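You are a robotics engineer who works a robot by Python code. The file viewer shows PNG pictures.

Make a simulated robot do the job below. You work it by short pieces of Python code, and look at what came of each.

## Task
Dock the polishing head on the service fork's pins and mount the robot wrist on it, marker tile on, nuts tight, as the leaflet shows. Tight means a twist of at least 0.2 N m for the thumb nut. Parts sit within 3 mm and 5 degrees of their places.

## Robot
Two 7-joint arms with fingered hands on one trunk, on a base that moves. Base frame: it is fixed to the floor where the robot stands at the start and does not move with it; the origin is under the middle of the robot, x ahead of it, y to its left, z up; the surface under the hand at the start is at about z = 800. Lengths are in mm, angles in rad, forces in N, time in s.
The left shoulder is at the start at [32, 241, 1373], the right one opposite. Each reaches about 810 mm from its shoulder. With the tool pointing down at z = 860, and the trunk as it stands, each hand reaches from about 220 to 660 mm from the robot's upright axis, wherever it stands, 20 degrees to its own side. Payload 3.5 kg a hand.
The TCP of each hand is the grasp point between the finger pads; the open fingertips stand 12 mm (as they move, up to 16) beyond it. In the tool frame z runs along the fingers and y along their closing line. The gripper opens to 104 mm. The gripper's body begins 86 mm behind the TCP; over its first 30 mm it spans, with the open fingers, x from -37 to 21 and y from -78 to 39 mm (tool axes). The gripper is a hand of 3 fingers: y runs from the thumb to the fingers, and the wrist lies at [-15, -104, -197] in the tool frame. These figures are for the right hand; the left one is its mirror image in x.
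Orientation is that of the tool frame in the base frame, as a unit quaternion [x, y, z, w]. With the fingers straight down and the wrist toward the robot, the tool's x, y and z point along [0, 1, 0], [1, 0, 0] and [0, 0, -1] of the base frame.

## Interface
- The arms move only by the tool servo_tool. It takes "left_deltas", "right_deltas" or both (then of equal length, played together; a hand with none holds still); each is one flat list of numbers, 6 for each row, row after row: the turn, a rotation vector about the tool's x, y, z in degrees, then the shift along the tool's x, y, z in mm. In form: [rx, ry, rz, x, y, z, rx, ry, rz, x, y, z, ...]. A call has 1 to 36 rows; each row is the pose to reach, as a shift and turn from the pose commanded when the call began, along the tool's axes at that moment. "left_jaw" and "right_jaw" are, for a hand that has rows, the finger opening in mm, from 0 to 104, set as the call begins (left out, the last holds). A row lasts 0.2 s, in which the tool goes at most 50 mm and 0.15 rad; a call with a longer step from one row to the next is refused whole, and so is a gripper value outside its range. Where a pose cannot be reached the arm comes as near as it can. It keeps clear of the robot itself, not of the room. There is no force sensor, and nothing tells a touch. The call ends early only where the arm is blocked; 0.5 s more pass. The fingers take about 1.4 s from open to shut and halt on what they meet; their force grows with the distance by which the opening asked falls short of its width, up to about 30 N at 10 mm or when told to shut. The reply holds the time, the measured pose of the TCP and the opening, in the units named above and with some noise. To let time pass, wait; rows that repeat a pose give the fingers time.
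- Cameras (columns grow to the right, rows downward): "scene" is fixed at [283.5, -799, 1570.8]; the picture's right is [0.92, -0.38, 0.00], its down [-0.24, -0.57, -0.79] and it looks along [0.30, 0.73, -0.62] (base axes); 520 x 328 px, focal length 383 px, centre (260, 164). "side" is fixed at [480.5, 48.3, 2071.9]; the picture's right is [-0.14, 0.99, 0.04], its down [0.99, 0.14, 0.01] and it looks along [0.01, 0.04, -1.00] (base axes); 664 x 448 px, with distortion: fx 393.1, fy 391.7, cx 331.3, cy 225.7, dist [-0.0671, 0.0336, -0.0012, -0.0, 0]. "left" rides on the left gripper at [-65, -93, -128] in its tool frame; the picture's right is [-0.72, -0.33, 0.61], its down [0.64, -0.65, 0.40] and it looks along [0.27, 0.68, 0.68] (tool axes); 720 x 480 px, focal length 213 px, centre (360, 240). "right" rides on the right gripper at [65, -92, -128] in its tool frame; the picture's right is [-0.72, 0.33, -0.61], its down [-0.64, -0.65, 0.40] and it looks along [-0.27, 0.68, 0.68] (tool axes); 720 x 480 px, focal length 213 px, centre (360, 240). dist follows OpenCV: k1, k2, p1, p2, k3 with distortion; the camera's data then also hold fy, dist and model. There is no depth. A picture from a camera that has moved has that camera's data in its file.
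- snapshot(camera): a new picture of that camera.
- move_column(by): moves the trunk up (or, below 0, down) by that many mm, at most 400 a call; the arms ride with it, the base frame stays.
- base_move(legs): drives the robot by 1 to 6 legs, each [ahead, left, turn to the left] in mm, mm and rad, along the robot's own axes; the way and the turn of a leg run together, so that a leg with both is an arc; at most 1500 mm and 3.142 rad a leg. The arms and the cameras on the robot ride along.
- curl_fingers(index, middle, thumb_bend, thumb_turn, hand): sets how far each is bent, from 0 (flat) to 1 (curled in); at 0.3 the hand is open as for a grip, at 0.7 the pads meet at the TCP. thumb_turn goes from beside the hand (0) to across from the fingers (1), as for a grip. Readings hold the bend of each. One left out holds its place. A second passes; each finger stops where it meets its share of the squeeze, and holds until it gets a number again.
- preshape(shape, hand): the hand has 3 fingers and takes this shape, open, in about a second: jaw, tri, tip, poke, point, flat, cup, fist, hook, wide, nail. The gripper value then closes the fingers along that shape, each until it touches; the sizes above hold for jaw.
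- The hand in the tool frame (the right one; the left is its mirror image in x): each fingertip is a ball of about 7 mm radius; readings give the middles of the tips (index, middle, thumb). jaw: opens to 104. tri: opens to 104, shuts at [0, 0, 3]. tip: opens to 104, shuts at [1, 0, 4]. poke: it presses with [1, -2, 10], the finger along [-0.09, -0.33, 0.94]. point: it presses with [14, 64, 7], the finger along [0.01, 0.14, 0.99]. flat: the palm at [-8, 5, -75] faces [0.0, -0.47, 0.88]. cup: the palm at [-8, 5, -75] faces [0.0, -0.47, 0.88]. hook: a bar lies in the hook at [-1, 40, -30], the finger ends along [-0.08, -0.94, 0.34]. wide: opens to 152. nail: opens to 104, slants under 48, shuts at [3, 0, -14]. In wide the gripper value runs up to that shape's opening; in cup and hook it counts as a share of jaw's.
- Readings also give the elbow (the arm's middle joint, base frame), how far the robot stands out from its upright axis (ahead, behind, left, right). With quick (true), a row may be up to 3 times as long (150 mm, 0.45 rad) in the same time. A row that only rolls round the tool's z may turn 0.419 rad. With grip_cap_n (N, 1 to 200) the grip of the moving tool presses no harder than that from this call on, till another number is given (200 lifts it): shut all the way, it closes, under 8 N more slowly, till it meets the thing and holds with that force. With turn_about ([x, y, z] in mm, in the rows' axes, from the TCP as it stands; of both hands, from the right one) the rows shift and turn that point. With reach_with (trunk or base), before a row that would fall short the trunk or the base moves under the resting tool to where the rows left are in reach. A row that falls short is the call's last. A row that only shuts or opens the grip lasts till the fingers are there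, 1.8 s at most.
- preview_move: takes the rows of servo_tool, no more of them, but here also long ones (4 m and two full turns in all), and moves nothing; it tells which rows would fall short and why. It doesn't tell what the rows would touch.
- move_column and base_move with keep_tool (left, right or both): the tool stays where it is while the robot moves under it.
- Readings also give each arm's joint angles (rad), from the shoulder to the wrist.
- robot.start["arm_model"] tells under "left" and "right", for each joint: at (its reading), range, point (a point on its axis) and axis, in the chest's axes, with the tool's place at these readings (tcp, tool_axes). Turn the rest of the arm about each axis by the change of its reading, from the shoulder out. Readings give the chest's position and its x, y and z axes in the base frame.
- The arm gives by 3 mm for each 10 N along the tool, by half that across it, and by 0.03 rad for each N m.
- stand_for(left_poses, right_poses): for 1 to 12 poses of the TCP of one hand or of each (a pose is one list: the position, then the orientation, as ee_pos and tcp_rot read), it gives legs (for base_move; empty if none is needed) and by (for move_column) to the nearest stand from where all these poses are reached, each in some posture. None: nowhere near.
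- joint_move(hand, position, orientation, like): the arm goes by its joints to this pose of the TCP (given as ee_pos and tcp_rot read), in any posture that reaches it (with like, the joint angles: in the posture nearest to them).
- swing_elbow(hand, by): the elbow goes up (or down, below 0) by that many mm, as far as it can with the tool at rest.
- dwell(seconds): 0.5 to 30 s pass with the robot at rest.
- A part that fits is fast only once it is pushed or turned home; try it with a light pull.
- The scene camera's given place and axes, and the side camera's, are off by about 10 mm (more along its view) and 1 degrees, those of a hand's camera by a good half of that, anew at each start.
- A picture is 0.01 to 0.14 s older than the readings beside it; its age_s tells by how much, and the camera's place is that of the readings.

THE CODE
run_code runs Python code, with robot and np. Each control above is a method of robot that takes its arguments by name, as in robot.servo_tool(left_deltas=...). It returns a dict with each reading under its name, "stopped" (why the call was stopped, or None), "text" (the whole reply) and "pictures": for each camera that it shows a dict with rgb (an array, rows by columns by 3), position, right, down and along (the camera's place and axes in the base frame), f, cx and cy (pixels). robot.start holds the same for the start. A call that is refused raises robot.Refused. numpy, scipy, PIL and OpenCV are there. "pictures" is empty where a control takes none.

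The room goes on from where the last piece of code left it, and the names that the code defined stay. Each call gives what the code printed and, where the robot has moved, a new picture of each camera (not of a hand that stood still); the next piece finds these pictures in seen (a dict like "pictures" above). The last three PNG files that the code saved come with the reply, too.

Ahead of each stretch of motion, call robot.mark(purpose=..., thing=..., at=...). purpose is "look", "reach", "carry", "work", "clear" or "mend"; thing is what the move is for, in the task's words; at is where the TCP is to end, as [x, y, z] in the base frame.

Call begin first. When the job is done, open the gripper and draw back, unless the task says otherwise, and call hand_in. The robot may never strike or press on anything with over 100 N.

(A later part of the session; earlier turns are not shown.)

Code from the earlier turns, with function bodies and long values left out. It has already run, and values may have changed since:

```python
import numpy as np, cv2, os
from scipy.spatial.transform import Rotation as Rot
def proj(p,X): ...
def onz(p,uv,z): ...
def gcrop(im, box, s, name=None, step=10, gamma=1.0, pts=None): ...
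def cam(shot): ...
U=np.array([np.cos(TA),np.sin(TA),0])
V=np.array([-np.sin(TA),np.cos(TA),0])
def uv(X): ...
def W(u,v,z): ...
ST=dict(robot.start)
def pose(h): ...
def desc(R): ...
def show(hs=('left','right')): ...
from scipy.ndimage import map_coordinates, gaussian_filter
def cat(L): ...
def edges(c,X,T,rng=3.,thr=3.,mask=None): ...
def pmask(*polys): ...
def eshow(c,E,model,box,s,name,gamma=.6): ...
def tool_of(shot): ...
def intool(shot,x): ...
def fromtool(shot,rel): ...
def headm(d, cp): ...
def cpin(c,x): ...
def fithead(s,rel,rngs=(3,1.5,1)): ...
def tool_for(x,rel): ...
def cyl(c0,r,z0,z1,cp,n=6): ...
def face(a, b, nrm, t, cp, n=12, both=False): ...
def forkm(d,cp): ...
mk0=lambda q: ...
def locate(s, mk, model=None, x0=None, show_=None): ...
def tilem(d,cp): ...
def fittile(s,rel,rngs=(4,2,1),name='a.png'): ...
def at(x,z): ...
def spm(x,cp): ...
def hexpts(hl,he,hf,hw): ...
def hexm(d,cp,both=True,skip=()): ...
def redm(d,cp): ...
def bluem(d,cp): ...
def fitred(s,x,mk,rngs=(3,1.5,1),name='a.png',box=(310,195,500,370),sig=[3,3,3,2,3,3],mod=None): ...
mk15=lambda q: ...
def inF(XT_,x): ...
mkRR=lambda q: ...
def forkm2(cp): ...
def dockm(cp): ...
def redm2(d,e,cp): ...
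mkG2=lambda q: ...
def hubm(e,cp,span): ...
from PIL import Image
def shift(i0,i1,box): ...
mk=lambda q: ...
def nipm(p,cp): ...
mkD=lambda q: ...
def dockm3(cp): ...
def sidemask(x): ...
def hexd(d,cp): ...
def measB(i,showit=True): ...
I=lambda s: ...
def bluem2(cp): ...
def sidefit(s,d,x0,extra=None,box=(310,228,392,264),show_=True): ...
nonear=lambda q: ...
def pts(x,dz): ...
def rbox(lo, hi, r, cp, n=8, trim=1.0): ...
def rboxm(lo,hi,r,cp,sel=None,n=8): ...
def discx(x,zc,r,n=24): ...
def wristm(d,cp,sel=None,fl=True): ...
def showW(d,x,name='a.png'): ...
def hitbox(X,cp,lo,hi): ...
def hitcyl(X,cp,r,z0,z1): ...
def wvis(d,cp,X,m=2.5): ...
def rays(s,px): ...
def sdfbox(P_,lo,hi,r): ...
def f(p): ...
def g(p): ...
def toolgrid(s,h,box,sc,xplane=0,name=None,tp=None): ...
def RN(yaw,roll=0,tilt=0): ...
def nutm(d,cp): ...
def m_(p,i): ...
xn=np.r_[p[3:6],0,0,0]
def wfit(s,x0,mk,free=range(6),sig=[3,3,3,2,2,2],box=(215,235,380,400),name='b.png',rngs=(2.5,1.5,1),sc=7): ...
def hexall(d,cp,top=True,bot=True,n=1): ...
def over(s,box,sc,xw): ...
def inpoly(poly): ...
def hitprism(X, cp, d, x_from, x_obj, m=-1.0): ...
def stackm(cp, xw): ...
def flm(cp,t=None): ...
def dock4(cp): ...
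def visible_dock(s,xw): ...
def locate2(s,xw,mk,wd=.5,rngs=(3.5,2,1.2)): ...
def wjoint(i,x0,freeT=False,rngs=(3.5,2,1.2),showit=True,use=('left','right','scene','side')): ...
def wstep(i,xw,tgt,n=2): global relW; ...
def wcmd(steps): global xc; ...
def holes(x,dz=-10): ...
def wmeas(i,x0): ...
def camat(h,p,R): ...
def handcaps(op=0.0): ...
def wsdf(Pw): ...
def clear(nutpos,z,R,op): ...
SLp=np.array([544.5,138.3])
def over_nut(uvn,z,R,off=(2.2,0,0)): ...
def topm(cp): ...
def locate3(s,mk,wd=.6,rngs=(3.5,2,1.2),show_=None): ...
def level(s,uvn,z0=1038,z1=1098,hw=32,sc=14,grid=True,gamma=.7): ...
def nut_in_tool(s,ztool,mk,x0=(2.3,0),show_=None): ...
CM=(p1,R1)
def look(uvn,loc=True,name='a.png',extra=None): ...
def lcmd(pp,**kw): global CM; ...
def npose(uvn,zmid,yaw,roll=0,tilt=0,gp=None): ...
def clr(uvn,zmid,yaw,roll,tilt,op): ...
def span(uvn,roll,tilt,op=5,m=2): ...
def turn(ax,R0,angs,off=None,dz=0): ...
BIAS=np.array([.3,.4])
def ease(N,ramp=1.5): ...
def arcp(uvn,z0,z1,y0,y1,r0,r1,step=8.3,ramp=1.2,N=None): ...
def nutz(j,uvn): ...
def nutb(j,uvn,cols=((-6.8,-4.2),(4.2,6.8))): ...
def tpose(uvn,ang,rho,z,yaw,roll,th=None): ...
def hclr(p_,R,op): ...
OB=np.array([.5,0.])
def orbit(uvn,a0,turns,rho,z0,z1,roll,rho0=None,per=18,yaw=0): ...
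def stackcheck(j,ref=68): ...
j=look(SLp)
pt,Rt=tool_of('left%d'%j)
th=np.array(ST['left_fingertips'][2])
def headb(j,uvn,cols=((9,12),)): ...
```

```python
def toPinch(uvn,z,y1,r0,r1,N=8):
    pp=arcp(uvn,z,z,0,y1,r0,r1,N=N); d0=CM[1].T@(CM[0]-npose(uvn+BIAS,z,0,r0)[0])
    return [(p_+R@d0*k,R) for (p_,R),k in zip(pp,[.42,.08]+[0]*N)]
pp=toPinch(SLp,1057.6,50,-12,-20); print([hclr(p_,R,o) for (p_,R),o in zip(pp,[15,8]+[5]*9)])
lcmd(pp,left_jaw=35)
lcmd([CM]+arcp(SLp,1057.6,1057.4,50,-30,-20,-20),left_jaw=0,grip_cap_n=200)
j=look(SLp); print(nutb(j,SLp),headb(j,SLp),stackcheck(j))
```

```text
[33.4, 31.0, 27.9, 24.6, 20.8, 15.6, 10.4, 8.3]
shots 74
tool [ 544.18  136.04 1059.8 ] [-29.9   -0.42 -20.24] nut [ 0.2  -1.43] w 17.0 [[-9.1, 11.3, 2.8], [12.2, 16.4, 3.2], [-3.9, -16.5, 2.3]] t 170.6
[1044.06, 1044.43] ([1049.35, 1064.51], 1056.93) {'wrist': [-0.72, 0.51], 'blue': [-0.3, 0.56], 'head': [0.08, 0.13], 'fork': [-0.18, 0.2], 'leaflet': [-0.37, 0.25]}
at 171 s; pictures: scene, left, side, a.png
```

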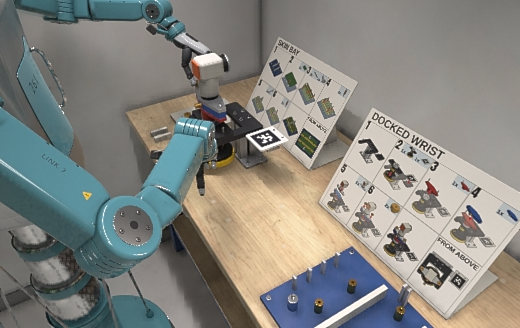

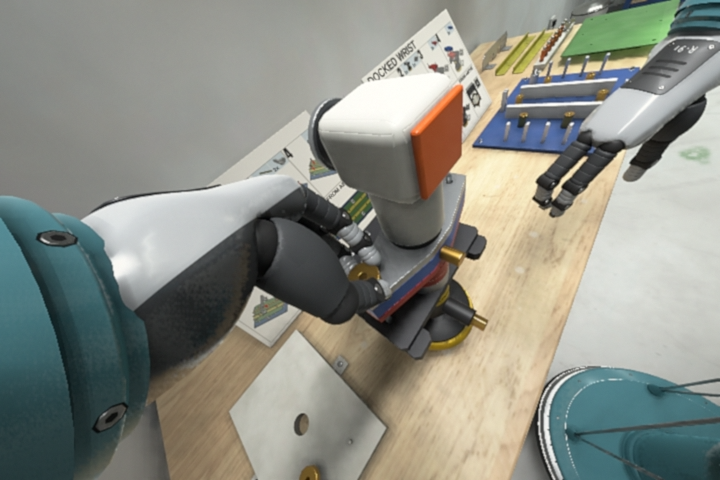

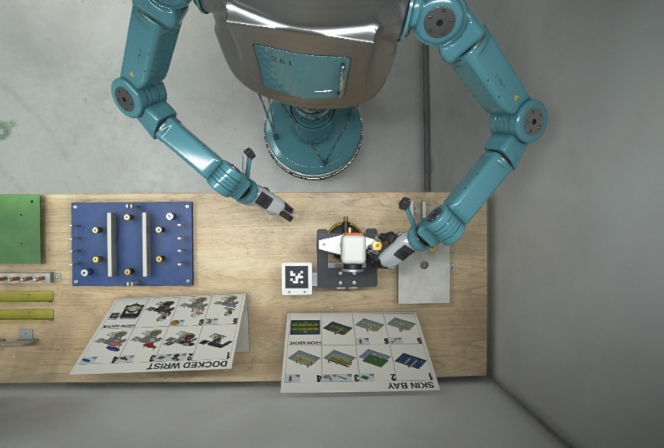

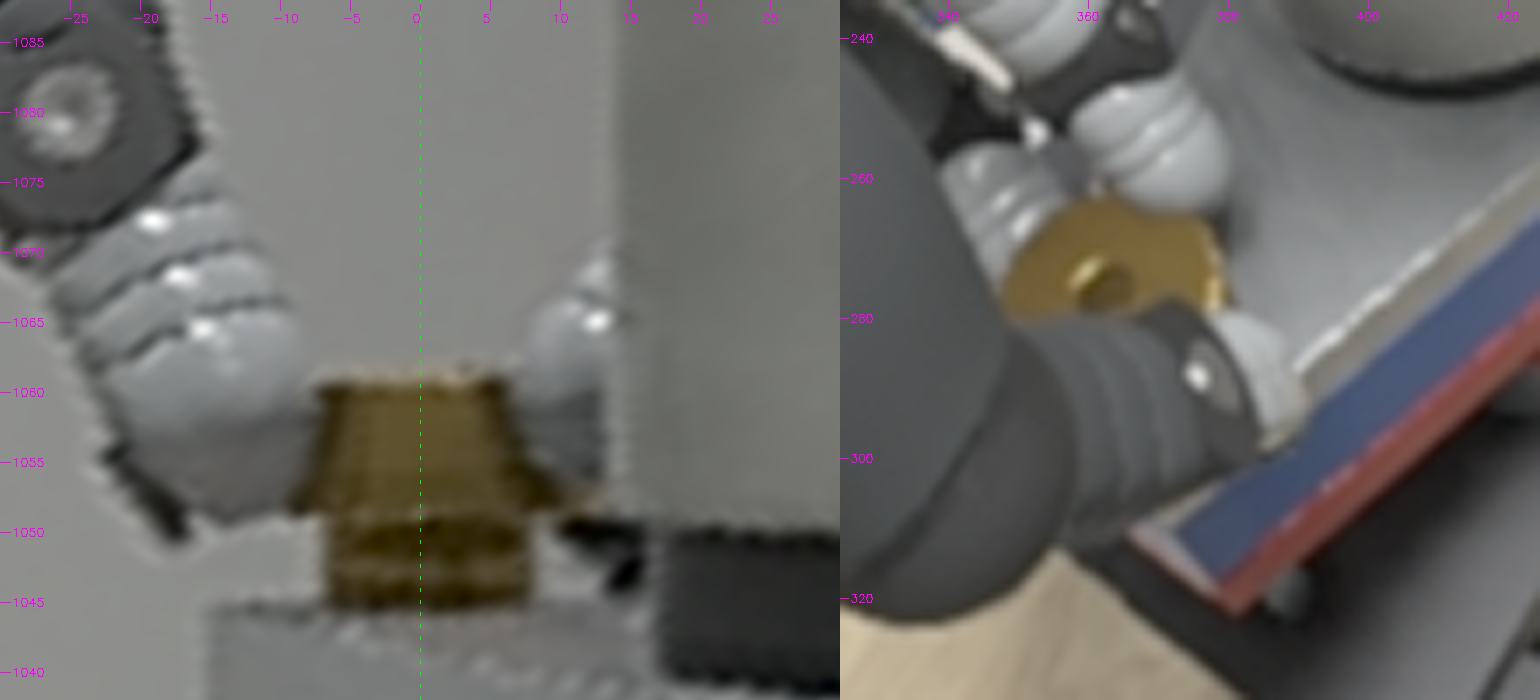

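```python
def topview(s,uvn,z=1061.2,hw=20,sc=14):
    c=cam(s); a,b=np.meshgrid(np.arange(hw,-hw,-1/sc),np.arange(hw,-hw,-1/sc)); P_=W(uvn[0],uvn[1],z)+b[...,None]*U+a[...,None]*V
    q=proj(c,P_.reshape(-1,3)).reshape(*a.shape,2).astype(np.float32); return cv2.remap((255*(c['rgb']/255.)**.7).astype(np.uint8),q[...,0],q[...,1],cv2.INTER_CUBIC)
def cmp(js,uvn,name='b.png'):
    Image.fromarray(np.vstack([np.hstack([topview('left%d'%k,uvn,sc=12) for k in js]),np.hstack([level('right%d'%k,uvn,z0=1040,z1=1070,hw=20,sc=12,grid=False) for k in js])])).save(name)
lcmd(arcp(SLp,1057.4,1057.4,-30,-44,-20,-20,N=3))
j=look(SLp); cmp([73,74,j],SLp)
```

```text
shots 75
tool [ 543.79  135.57 1059.15] [-43.86  -0.27 -20.1 ] nut [-0.02 -2.04] w 16.9 [[-9.1, 11.3, 2.8], [12.4, 15.4, 2.9], [-3.9, -16.5, 2.3]] t 171.6
at 172 s; pictures: scene, left, side, a.png, b.png
```

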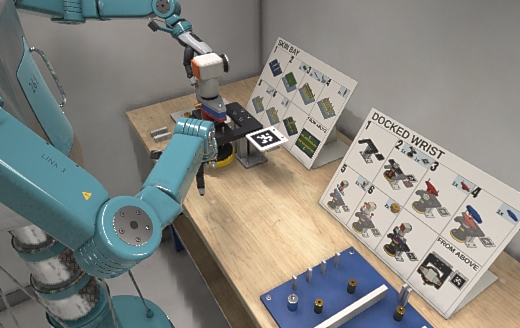

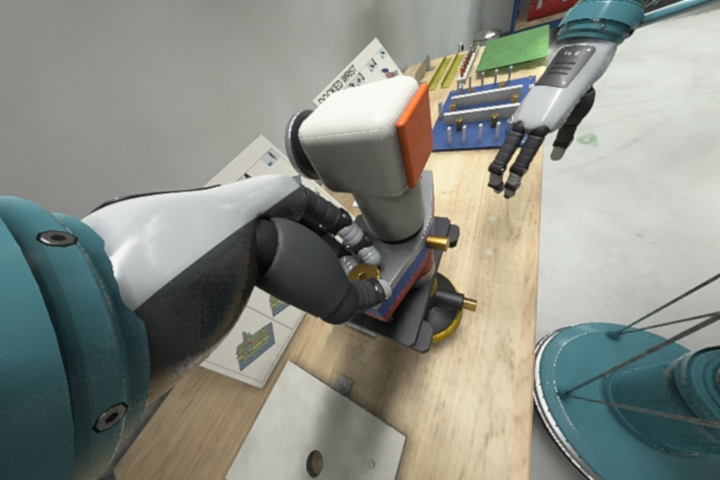

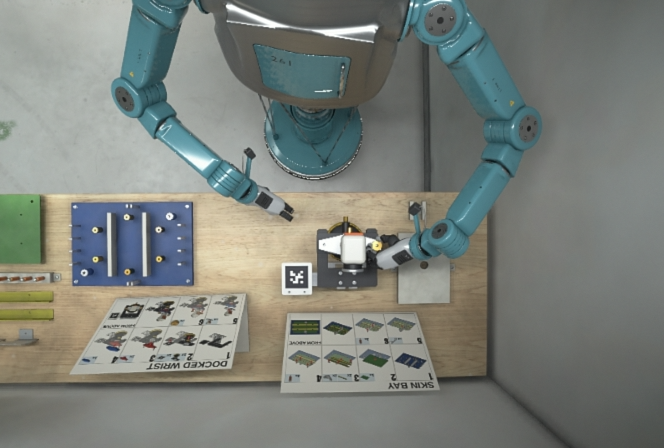

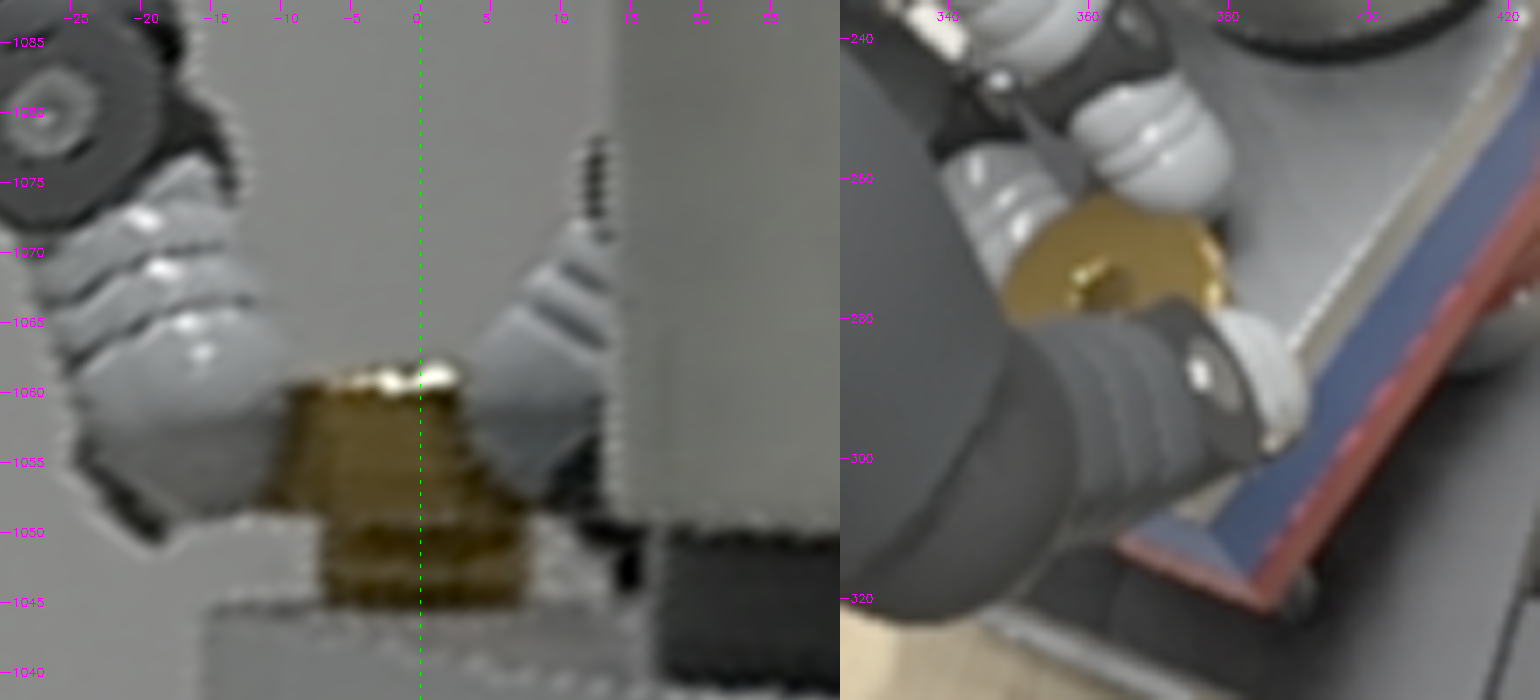

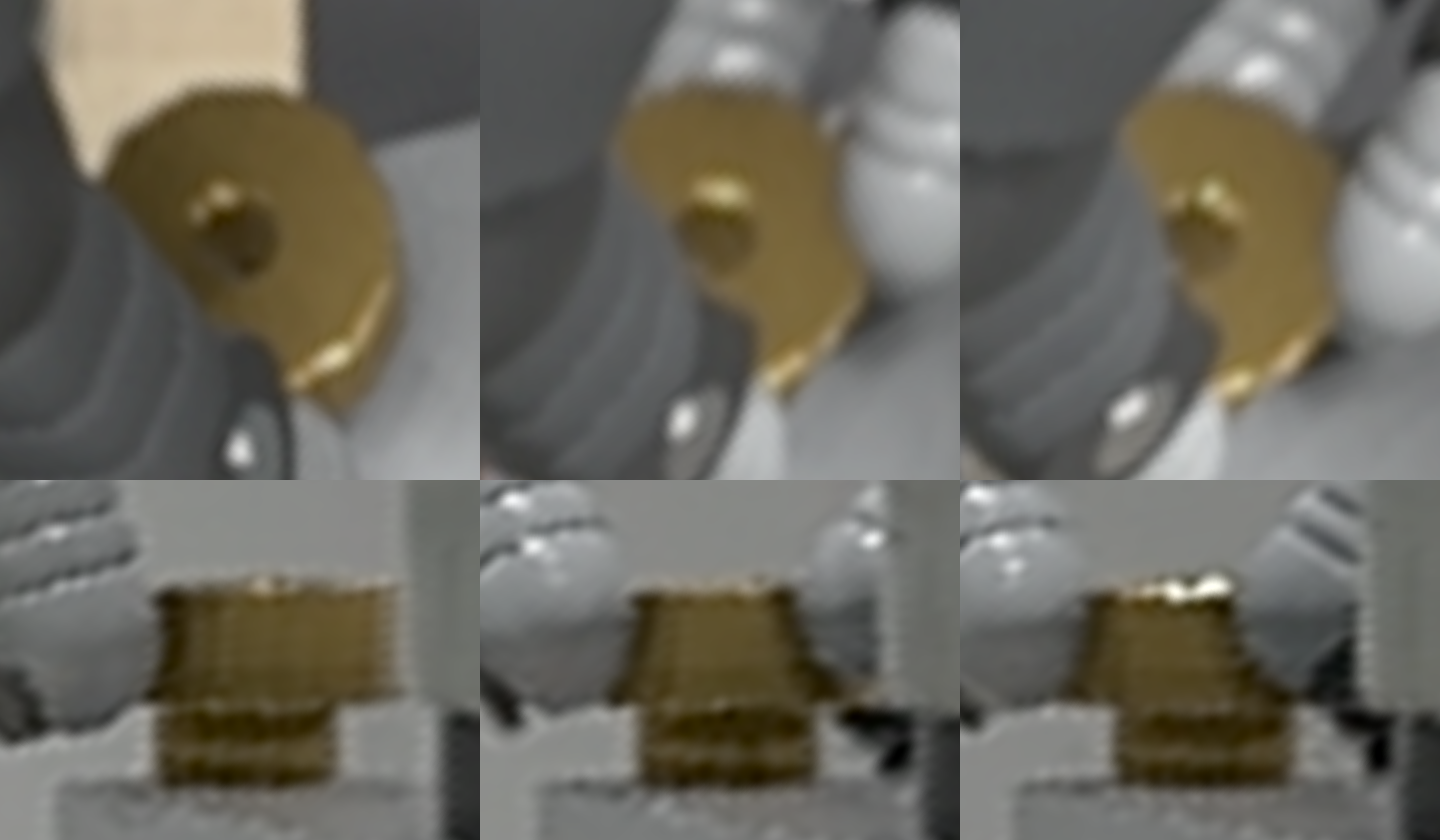

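```python
def outline(s,uvn,z,a0,a1,r=13.):
    ang=np.arange(a0,a1,3.); t=np.radians(ang); c=cam(s)
    X=W(uvn[0],uvn[1],z)+r*(np.cos(t)[:,None]*U+np.sin(t)[:,None]*V); T=-np.sin(t)[:,None]*U+np.cos(t)[:,None]*V
    e,n,ok=edges(c,X,T,1.8,2.); P_=np.array([uv(onz(c,q,z)) for q in e])[:,:2]-uvn
    return np.degrees(np.unwrap(np.arctan2(P_[:,1],P_[:,0]))),np.hypot(*P_.T),ok
def harm(a,r,ok,n):
    t=np.radians(a[ok]); A=np.c_[np.ones(ok.sum()),np.cos(t),np.sin(t),np.cos(n*t),np.sin(n*t)]; w=np.ones(len(t))
    for _ in range(5): co=np.linalg.lstsq(A*w[:,None],r[ok]*w,rcond=None)[0]; res=r[ok]-A@co; w=1/np.sqrt(1+(res/.1)**2)
    return round(float(np.hypot(co[3],co[4])),3),round(float(np.degrees(np.arctan2(co[4],co[3]))/n%(360/n)),1),round(float(np.median(np.abs(res))),3),r[ok]-A[:,:3]@co[:3]
im=np.full((900,1200,3),255,np.uint8)
for i,(s,uvn,z,a0,a1) in enumerate([('left45',xn[:2],836.1,-45,120)]+[('left%d'%k,SLp,z,-65,65) for k,z in((68,1064.8),(69,1064.8),(70,1064.4),(71,1063.4),(72,1062.3),(73,1061.1))]):
    a,r,ok=outline(s,np.array(uvn),z,a0,a1); print(s,{n:harm(a,r,ok,n)[:3] for n in(8,10,12,14,16,18,20,24)})
    rr=harm(a,r,ok,12)[3]; cv2.polylines(im,[np.int32(np.c_[400+a[ok]*5,70+i*125-rr*120])],False,(0,0,0),1); cv2.putText(im,s,(5,70+i*125),0,.5,(255,0,0),1)
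Image.fromarray(im).save('a.png')
```

```text
left45 {8: (0.028, 31.6, 0.055), 10: (0.01, 21.6, 0.062), 12: (0.098, 24.5, 0.024), 14: (0.032, 25.4, 0.056), 16: (0.025, 10.6, 0.052), 18: (0.028, 9.3, 0.053), 20: (0.025, 2.5, 0.063), 24: (0.012, 7.7, 0.067)}
left68 {8: (0.126, 3.6, 0.055), 10: (0.057, 18.5, 0.084), 12: (0.141, 18.4, 0.059), 14: (0.104, 20.1, 0.068), 16: (0.043, 15.8, 0.086), 18: (0.078, 8.7, 0.065), 20: (0.048, 1.9, 0.096), 24: (0.026, 7.3, 0.096)}
left69 {8: (0.032, 19.5, 0.06), 10: (0.021, 10.0, 0.066), 12: (0.076, 24.0, 0.036), 14: (0.09, 21.3, 0.05), 16: (0.028, 8.8, 0.071), 18: (0.026, 7.7, 0.064), 20: (0.039, 14.8, 0.058), 24: (0.034, 4.1, 0.063)}
left70 {8: (0.036, 10.1, 0.082), 10: (0.101, 32.5, 0.064), 12: (0.101, 26.4, 0.061), 14: (0.054, 25.1, 0.076), 16: (0.018, 6.9, 0.091), 18: (0.049, 16.6, 0.048), 20: (0.033, 16.6, 0.075), 24: (0.014, 9.6, 0.08)}
left71 {8: (0.064, 0.4, 0.082), 10: (0.133, 34.3, 0.056), 12: (0.131, 29.4, 0.053), 14: (0.051, 5.6, 0.084), 16: (0.056, 6.5, 0.092), 18: (0.054, 18.9, 0.074), 20: (0.038, 1.4, 0.102), 24: (0.044, 9.3, 0.081)}
left72 {8: (0.036, 7.0, 0.074), 10: (0.091, 1.7, 0.063), 12: (0.122, 4.9, 0.044), 14: (0.064, 7.6, 0.071), 16: (0.056, 13.3, 0.072), 18: (0.056, 8.6, 0.067), 20: (0.066, 4.1, 0.057), 24: (0.046, 11.8, 0.063)}
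left73 {8: (0.041, 11.9, 0.064), 10: (0.067, 16.3, 0.056), 12: (0.114, 18.3, 0.034), 14: (0.048, 13.8, 0.057), 16: (0.045, 4.4, 0.065), 18: (0.026, 14.4, 0.07), 20: (0.012, 8.6, 0.064), 24: (0.024, 12.8, 0.063)}
at 172 s; pictures: a.png
```

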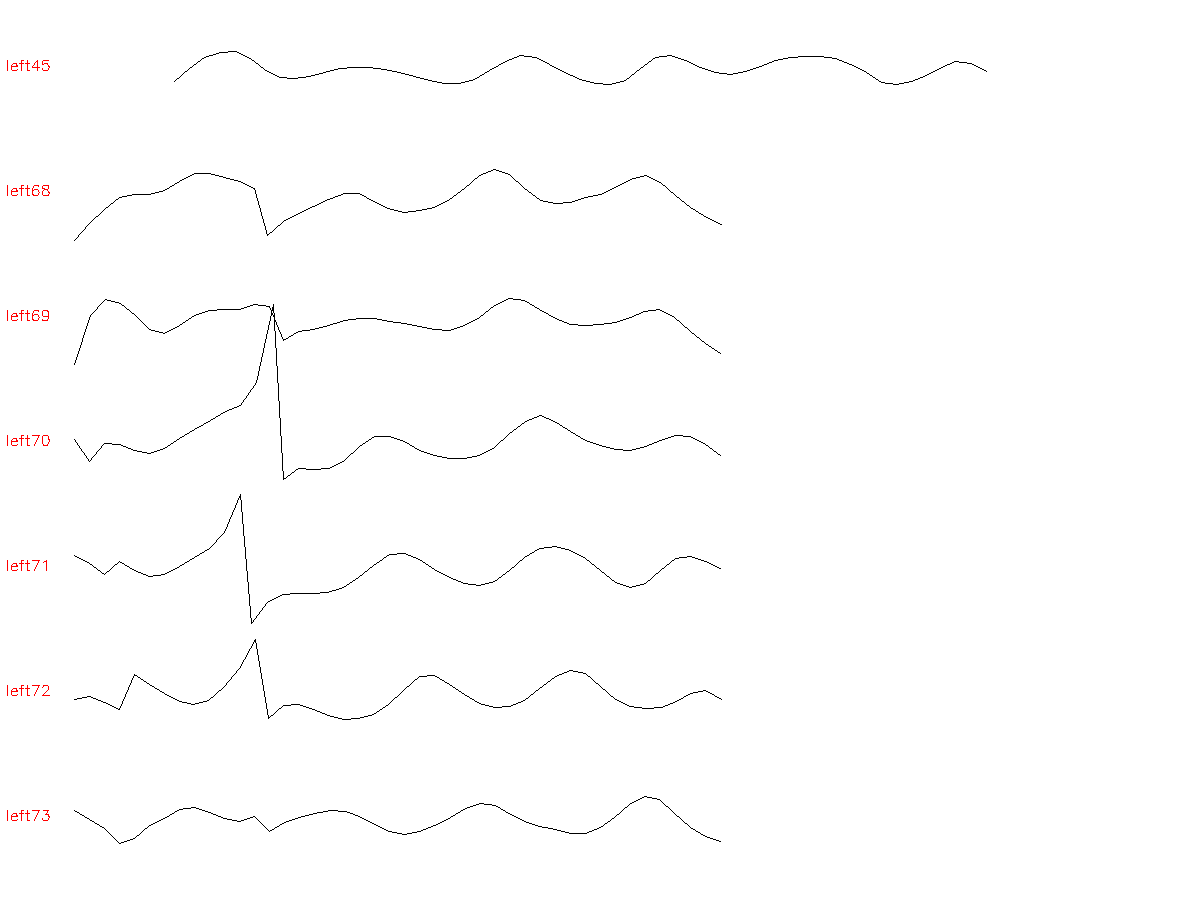

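```python
im=np.full((500,1200,3),255,np.uint8); ims=[]
for i,(k,a0,a1) in enumerate(((74,-45,45),(75,-60,32))):
    s='left%d'%k; a,r,ok=outline(s,SLp,1061.,a0,a1); h=harm(a,r,ok,12); print(s,h[:3],r.round(1))
    cv2.polylines(im,[np.int32(np.c_[600+a[ok]*8,120+i*200-h[3]*200])],False,(0,0,0),1)
for x in range(-60,61,10): cv2.putText(im,str(x),(600+x*8,480),0,.4,(255,0,0),1)
Image.fromarray(im).save('a.png')
Image.fromarray(np.hstack([gcrop(I('left%d'%k),(340,255,390,295),15,None,10,.8) for k in(67,74,75)])).save('b.png')
```

```text
left74 (0.1, 12.4, 0.051) [12.6 12.6 12.6 12.7 12.8 13.  13.3 13.4 13.5 13.6 13.6 13.7 13.7 13.7 13.7 13.6 13.5 13.6 13.6 13.7 13.6 13.5 13.5 13.4 13.2 13.1 12.9 13.2 13.1
 12.9]
left75 (0.093, 3.9, 0.077) [12.9 12.9 12.8 12.6 12.6 12.8 12.8 12.9 13.  13.  13.1 13.2 13.4 13.4 13.4 13.3 13.2 13.1 13.2 13.3 13.3 13.2 13.1 13.  12.8 12.6 13.9 12.8 12.5
 12.2 12. ]
at 172 s; pictures: a.png
```

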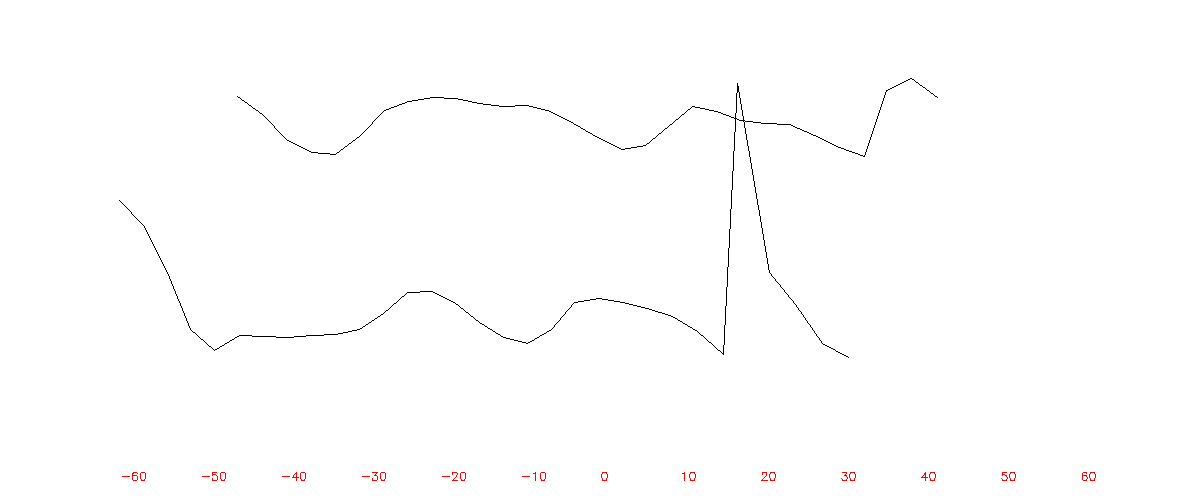

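```python
def phase(j,uvn,z=1061.1,a0=-62,a1=62):
    a,r,ok=outline('left%d'%j,uvn,z,a0,a1); h=harm(a,r,ok,12); return h[:3]
pp=[npose(SLp+BIAS,1057.2,-44,-20)]+arcp(SLp,1057.2,1056.8,-44,0,-20,-20,N=7)
lcmd(pp,left_jaw=48)
j=look(SLp); print(phase(73,SLp),phase(j,SLp),nutb(j,SLp),headb(j,SLp),stackcheck(j)); cmp([73,j],SLp)
```

```text
shots 76
tool [ 545.9   136.03 1059.02] [  0.18   0.12 -20.37] nut [ 1.38 -1.31] w 47.3 [[-5.8, 31.1, 3.8], [11.1, 31.0, 3.5], [-0.4, -31.2, 2.3]] t 174.7
(0.111, 18.1, 0.033) (0.052, 26.8, 0.036) [1044.07, 1044.38] ([1051.28, 1061.18], 1056.23) {'wrist': [-0.4, -0.08], 'blue': [-0.27, 0.21], 'head': [-0.28, -0.11], 'fork': [-0.3, -0.2], 'leaflet': [-0.28, -0.01]}
at 175 s; pictures: scene, left, side, a.png, b.png
```

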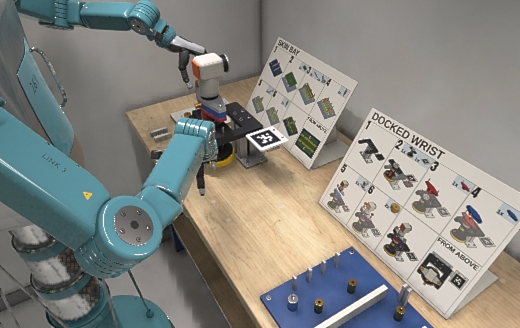

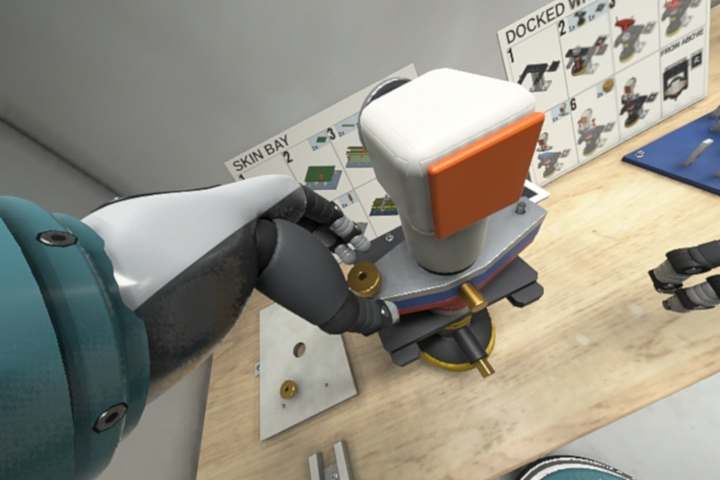

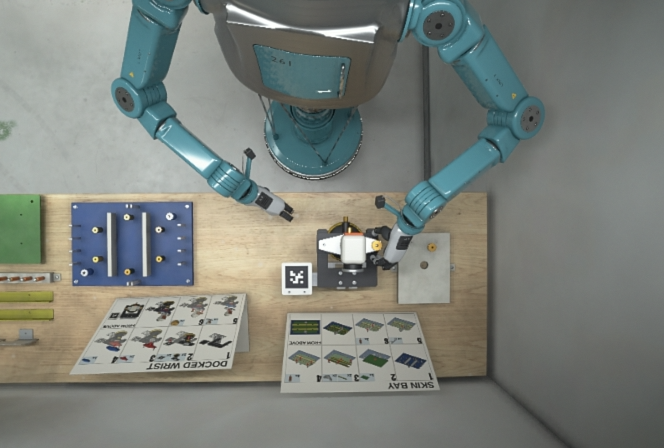

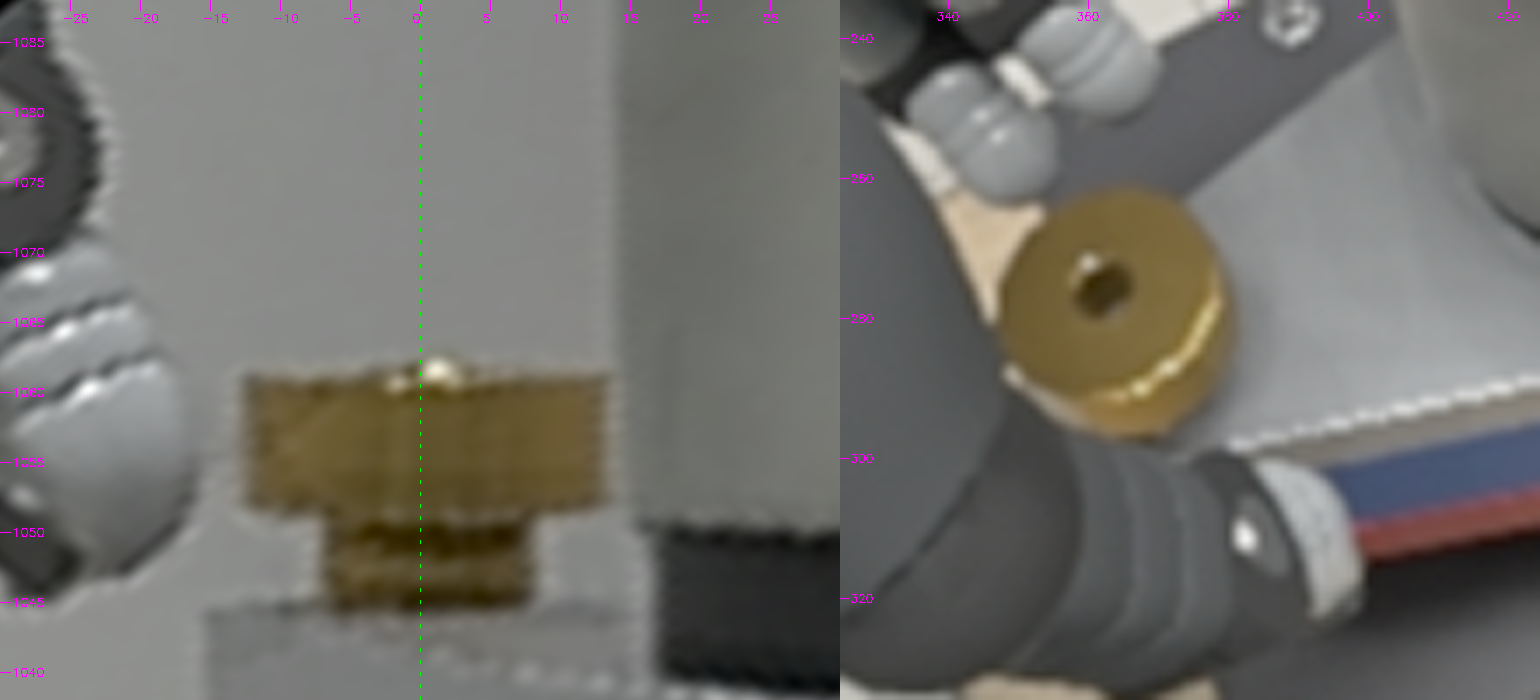

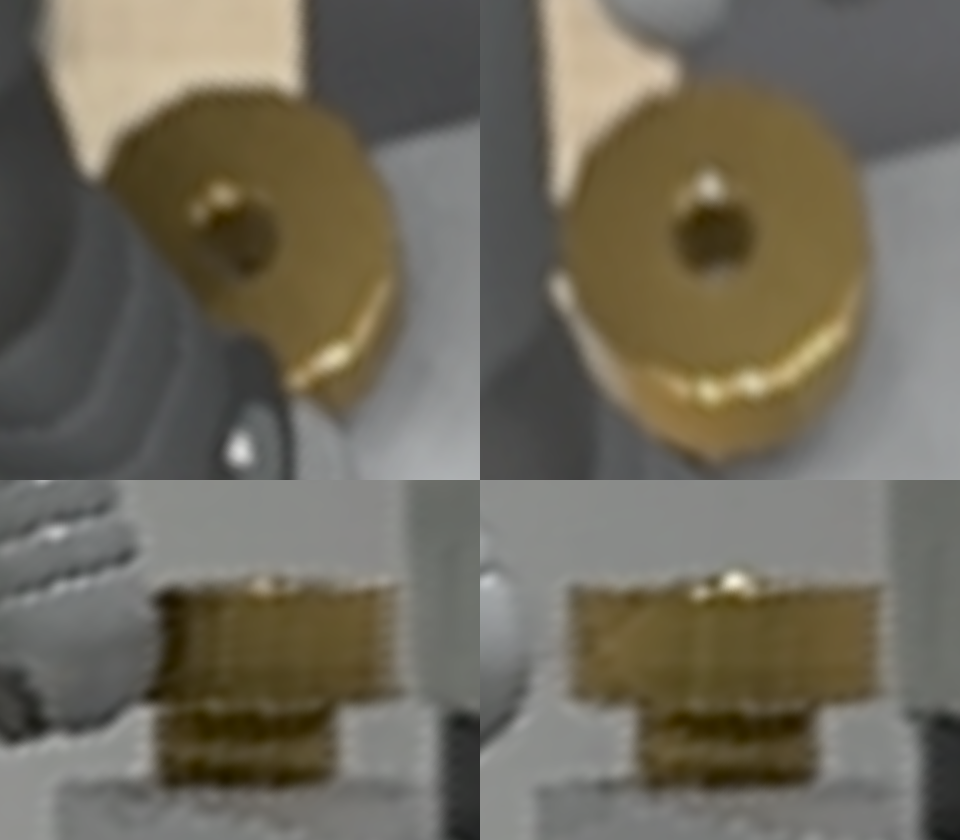

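```python
import inspect
print(OB); show()
```

```text
[0.5 0. ]
left uvz [ 546.64  134.53 1059.1 ] yaw,tilt,roll [  0.23   0.07 -20.34] w 47.3 elbow [ 253.81  422.08 1231.8 ] q [0.627, 0.979, -0.815, 1.981, 0.703, -1.021, 1.14]
right uvz [ 430.87 -135.99  946.5 ] yaw,tilt,roll [54.93  0.03  0.11] w 84.1 elbow [ 181.78 -428.17 1161.8 ] q [0.654, 0.538, -1.1, 1.737, 0.866, -0.939, -0.127]
t 174.7 base [45.5, -23.5, -0.001] chest [52.2, -25.1, 1374.0] [0.9995, 0.0013, -0.0323]
at 175 s; pictures: none, as the robot has not moved
```

```python
robot.mark(purpose='work',thing='first thumb nut: tighten',at=[float(x) for x in npose(SLp+BIAS,1057,-45,-20)[0]])
r=lcmd([CM],left_jaw=0,grip_cap_n=200); print(ST['left_gripper_width'],ST['left_fingertips'],ST['time_s'])
jA=look(SLp)
print(phase(jA,SLp))
```

```text
18.7 [[-6.6, 12.8, 3.9], [10.5, 16.6, 3.7], [-0.1, -17.0, 3.7]] 176.3
shots 77
tool [ 545.51  135.33 1058.76] [ -0.01   0.19 -20.3 ] nut [ 1. -2.] w 18.7 [[-6.6, 12.8, 3.9], [10.5, 16.6, 3.7], [-0.1, -17.0, 3.7]] t 176.3
(0.154, 1.1, 0.126)
at 176 s; pictures: scene, left, side, a.png
```

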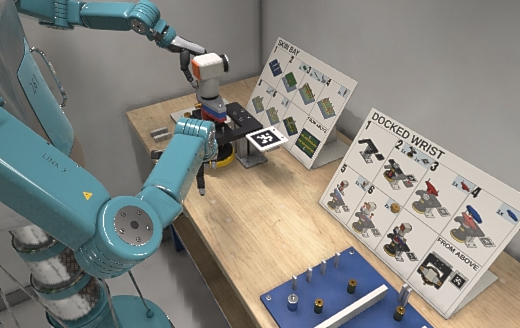

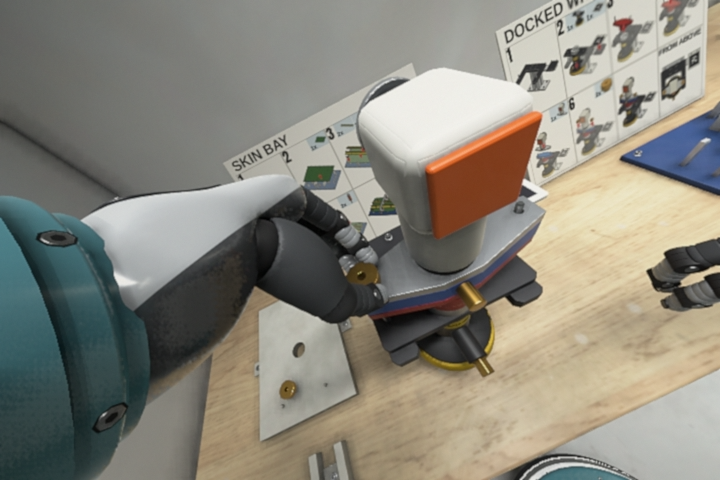

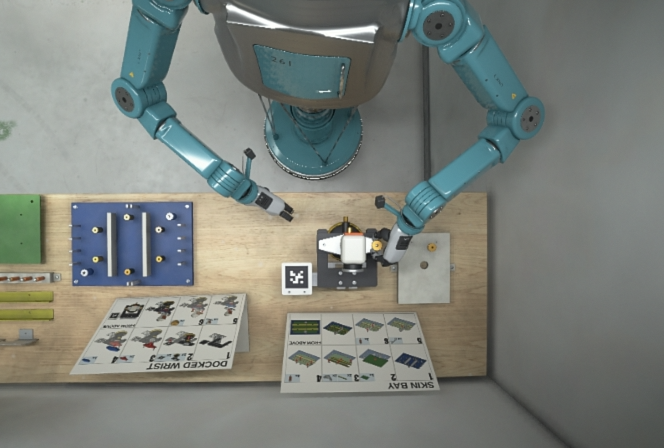

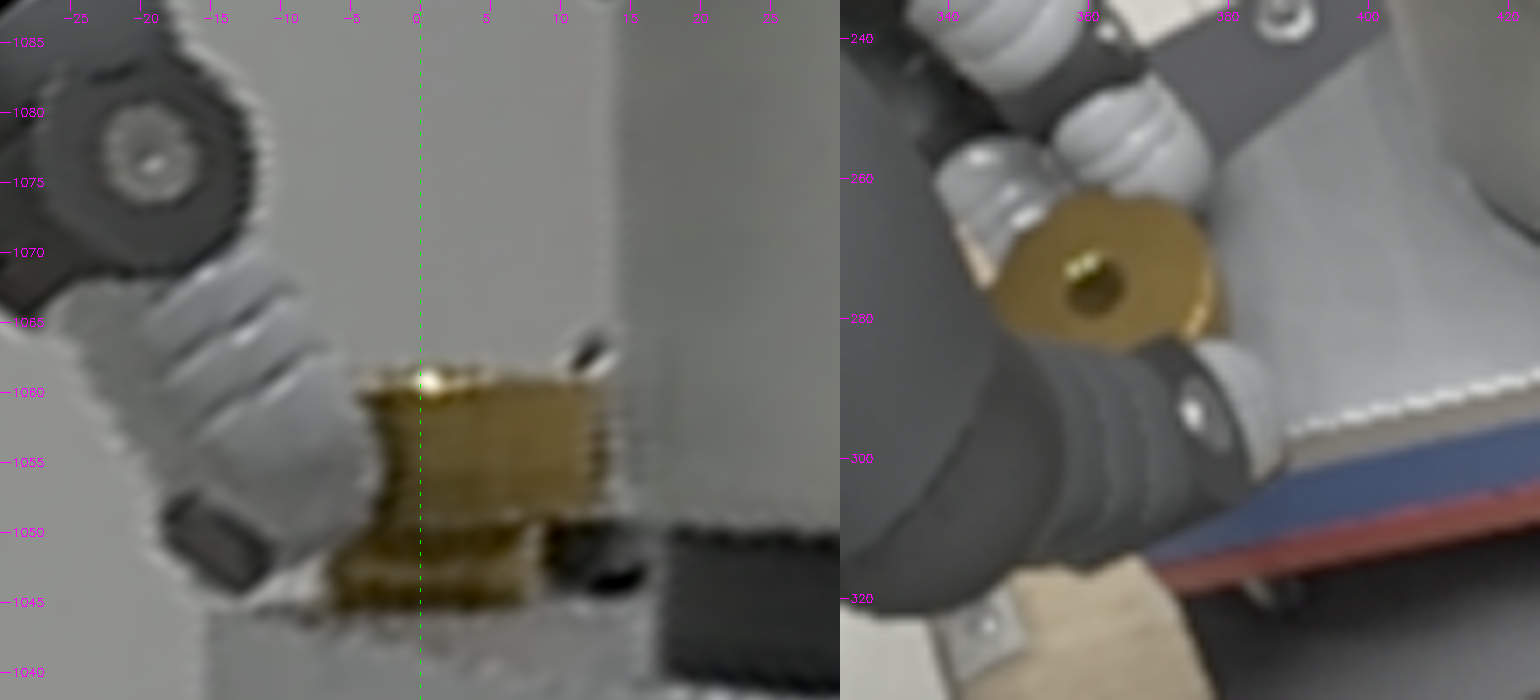

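```python
pp=arcp(SLp,1056.8,1056.8,0,-40,-20,-20,step=7.5)
print(len(pp),[hclr(*p,0) for p in pp])
r=lcmd(pp); print(ST['left_gripper_width'],ST['left_fingertips'],ST['time_s']); show(['left']); print('cmd',uv(CM[0]),desc(CM[1]))
jB=look(SLp)
pt,Rt=tool_of('left%d'%jB); print('dev rot deg (base)',np.degrees(Rot.from_matrix(Rt@CM[1].T).as_rotvec()))
pe,Re=pose('left'); print('reading dev',np.degrees(Rot.from_matrix(Re@CM[1].T).as_rotvec()))
print(phase(jB,SLp,a0=-100,a1=20),nutb(jB,SLp))
```

```text
7 [27.1, 25.2, 23.4, 20.9, 17.2, 13.8, 12.5]
4.9 [[-4.3, 7.3, 2.9], [9.4, 8.9, 2.9], [-11.8, 5.2, -3.2]] 178.1
left uvz [ 548.49  129.73 1062.  ] yaw,tilt,roll [-39.84  -0.43 -20.28] w 4.9 elbow [ 283.9   411.29 1250.6 ] q [0.822, 0.942, -0.902, 1.611, 1.529, -0.942, -0.049]
t 178.1 base [45.5, -23.5, -0.001] chest [52.2, -25.8, 1375.1] [0.9995, 0.0013, -0.0328]
cmd [ 544.16  137.94 1061.1 ] [-40.   0. -20.]
shots 78
tool [ 548.24  130.61 1060.74] [-40.    -0.4  -20.47] nut [ 4.38 -6.98] w 4.9 [[-4.3, 7.3, 2.9], [9.4, 8.9, 2.9], [-11.8, 5.2, -3.2]] t 178.1
dev rot deg (base) [-0.63 -0.11 -0.01]
reading dev [-0.48 -0.24  0.16]
(0.555, 14.8, 0.009) [1044.17, 1044.45]
at 178 s; pictures: scene, left, side, a.png
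```

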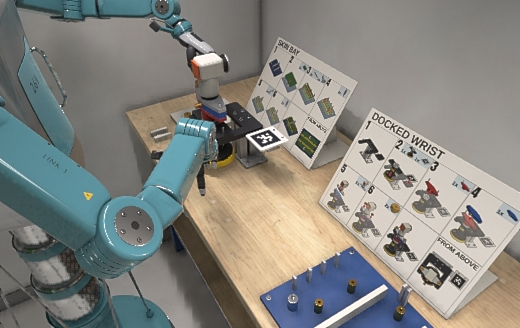

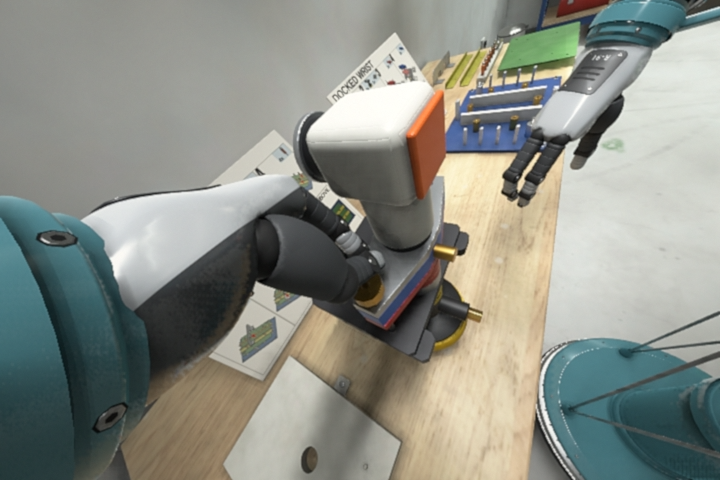

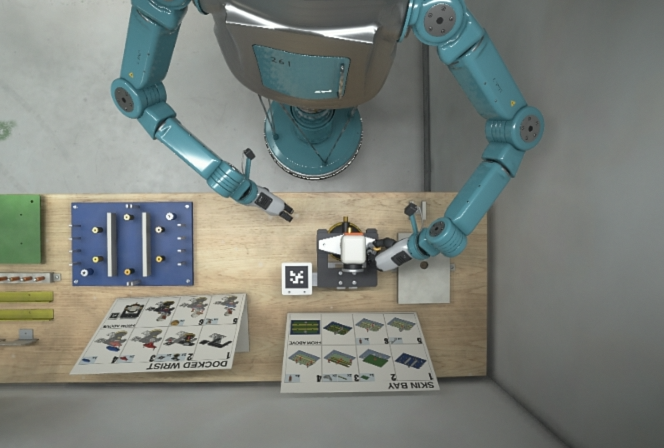

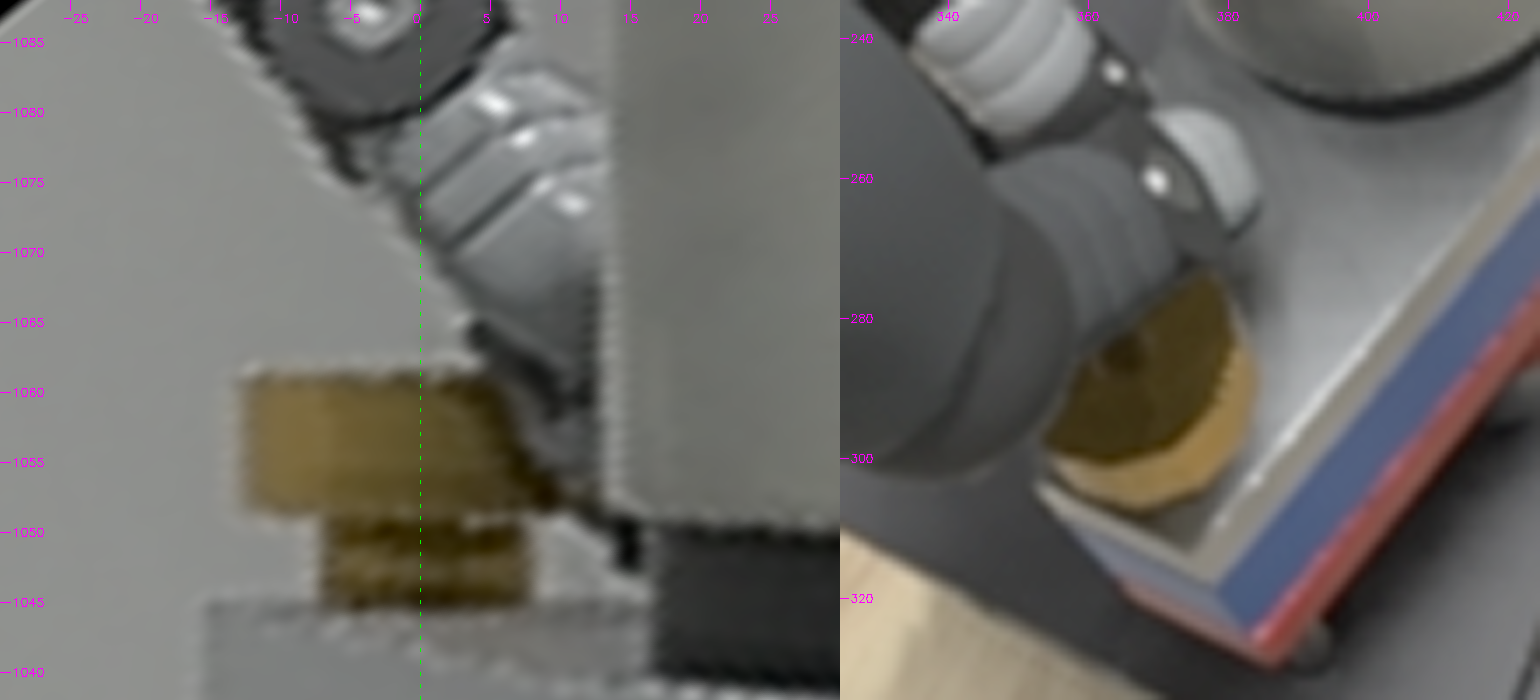

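```python
cmp([73,76,77,78],SLp,'b.png')
for j,rg in ((73,(-62,62)),(76,(-62,62)),(78,(95,235))):
    print(j,phase(j,SLp,a0=rg[0],a1=rg[1]))
print(78,phase(78,SLp,z=1051.2,a0=110,a1=250))
for j in (73,76,77): print(j,phase(j,SLp,a0=-140,a1=-50),phase(j,SLp,z=1051.2,a0=-170,a1=-80))
print(stackcheck(78))
```

```text
73 (0.111, 18.1, 0.033)
76 (0.052, 26.8, 0.036)
78 (0.089, 23.9, 0.047)
78 (0.121, 25.4, 0.046)
73 (0.089, 17.7, 0.03) (0.102, 17.9, 0.02)
76 (0.117, 21.9, 0.026) (0.052, 28.0, 0.032)
77 (0.144, 25.6, 0.057) (0.12, 2.2, 0.052)
{'wrist': [-1.17, -1.32], 'blue': [-0.79, -0.8], 'head': [-0.28, -0.7], 'fork': [-0.62, -0.66], 'leaflet': [-0.46, -0.42]}
at 178 s; pictures: b.png
```

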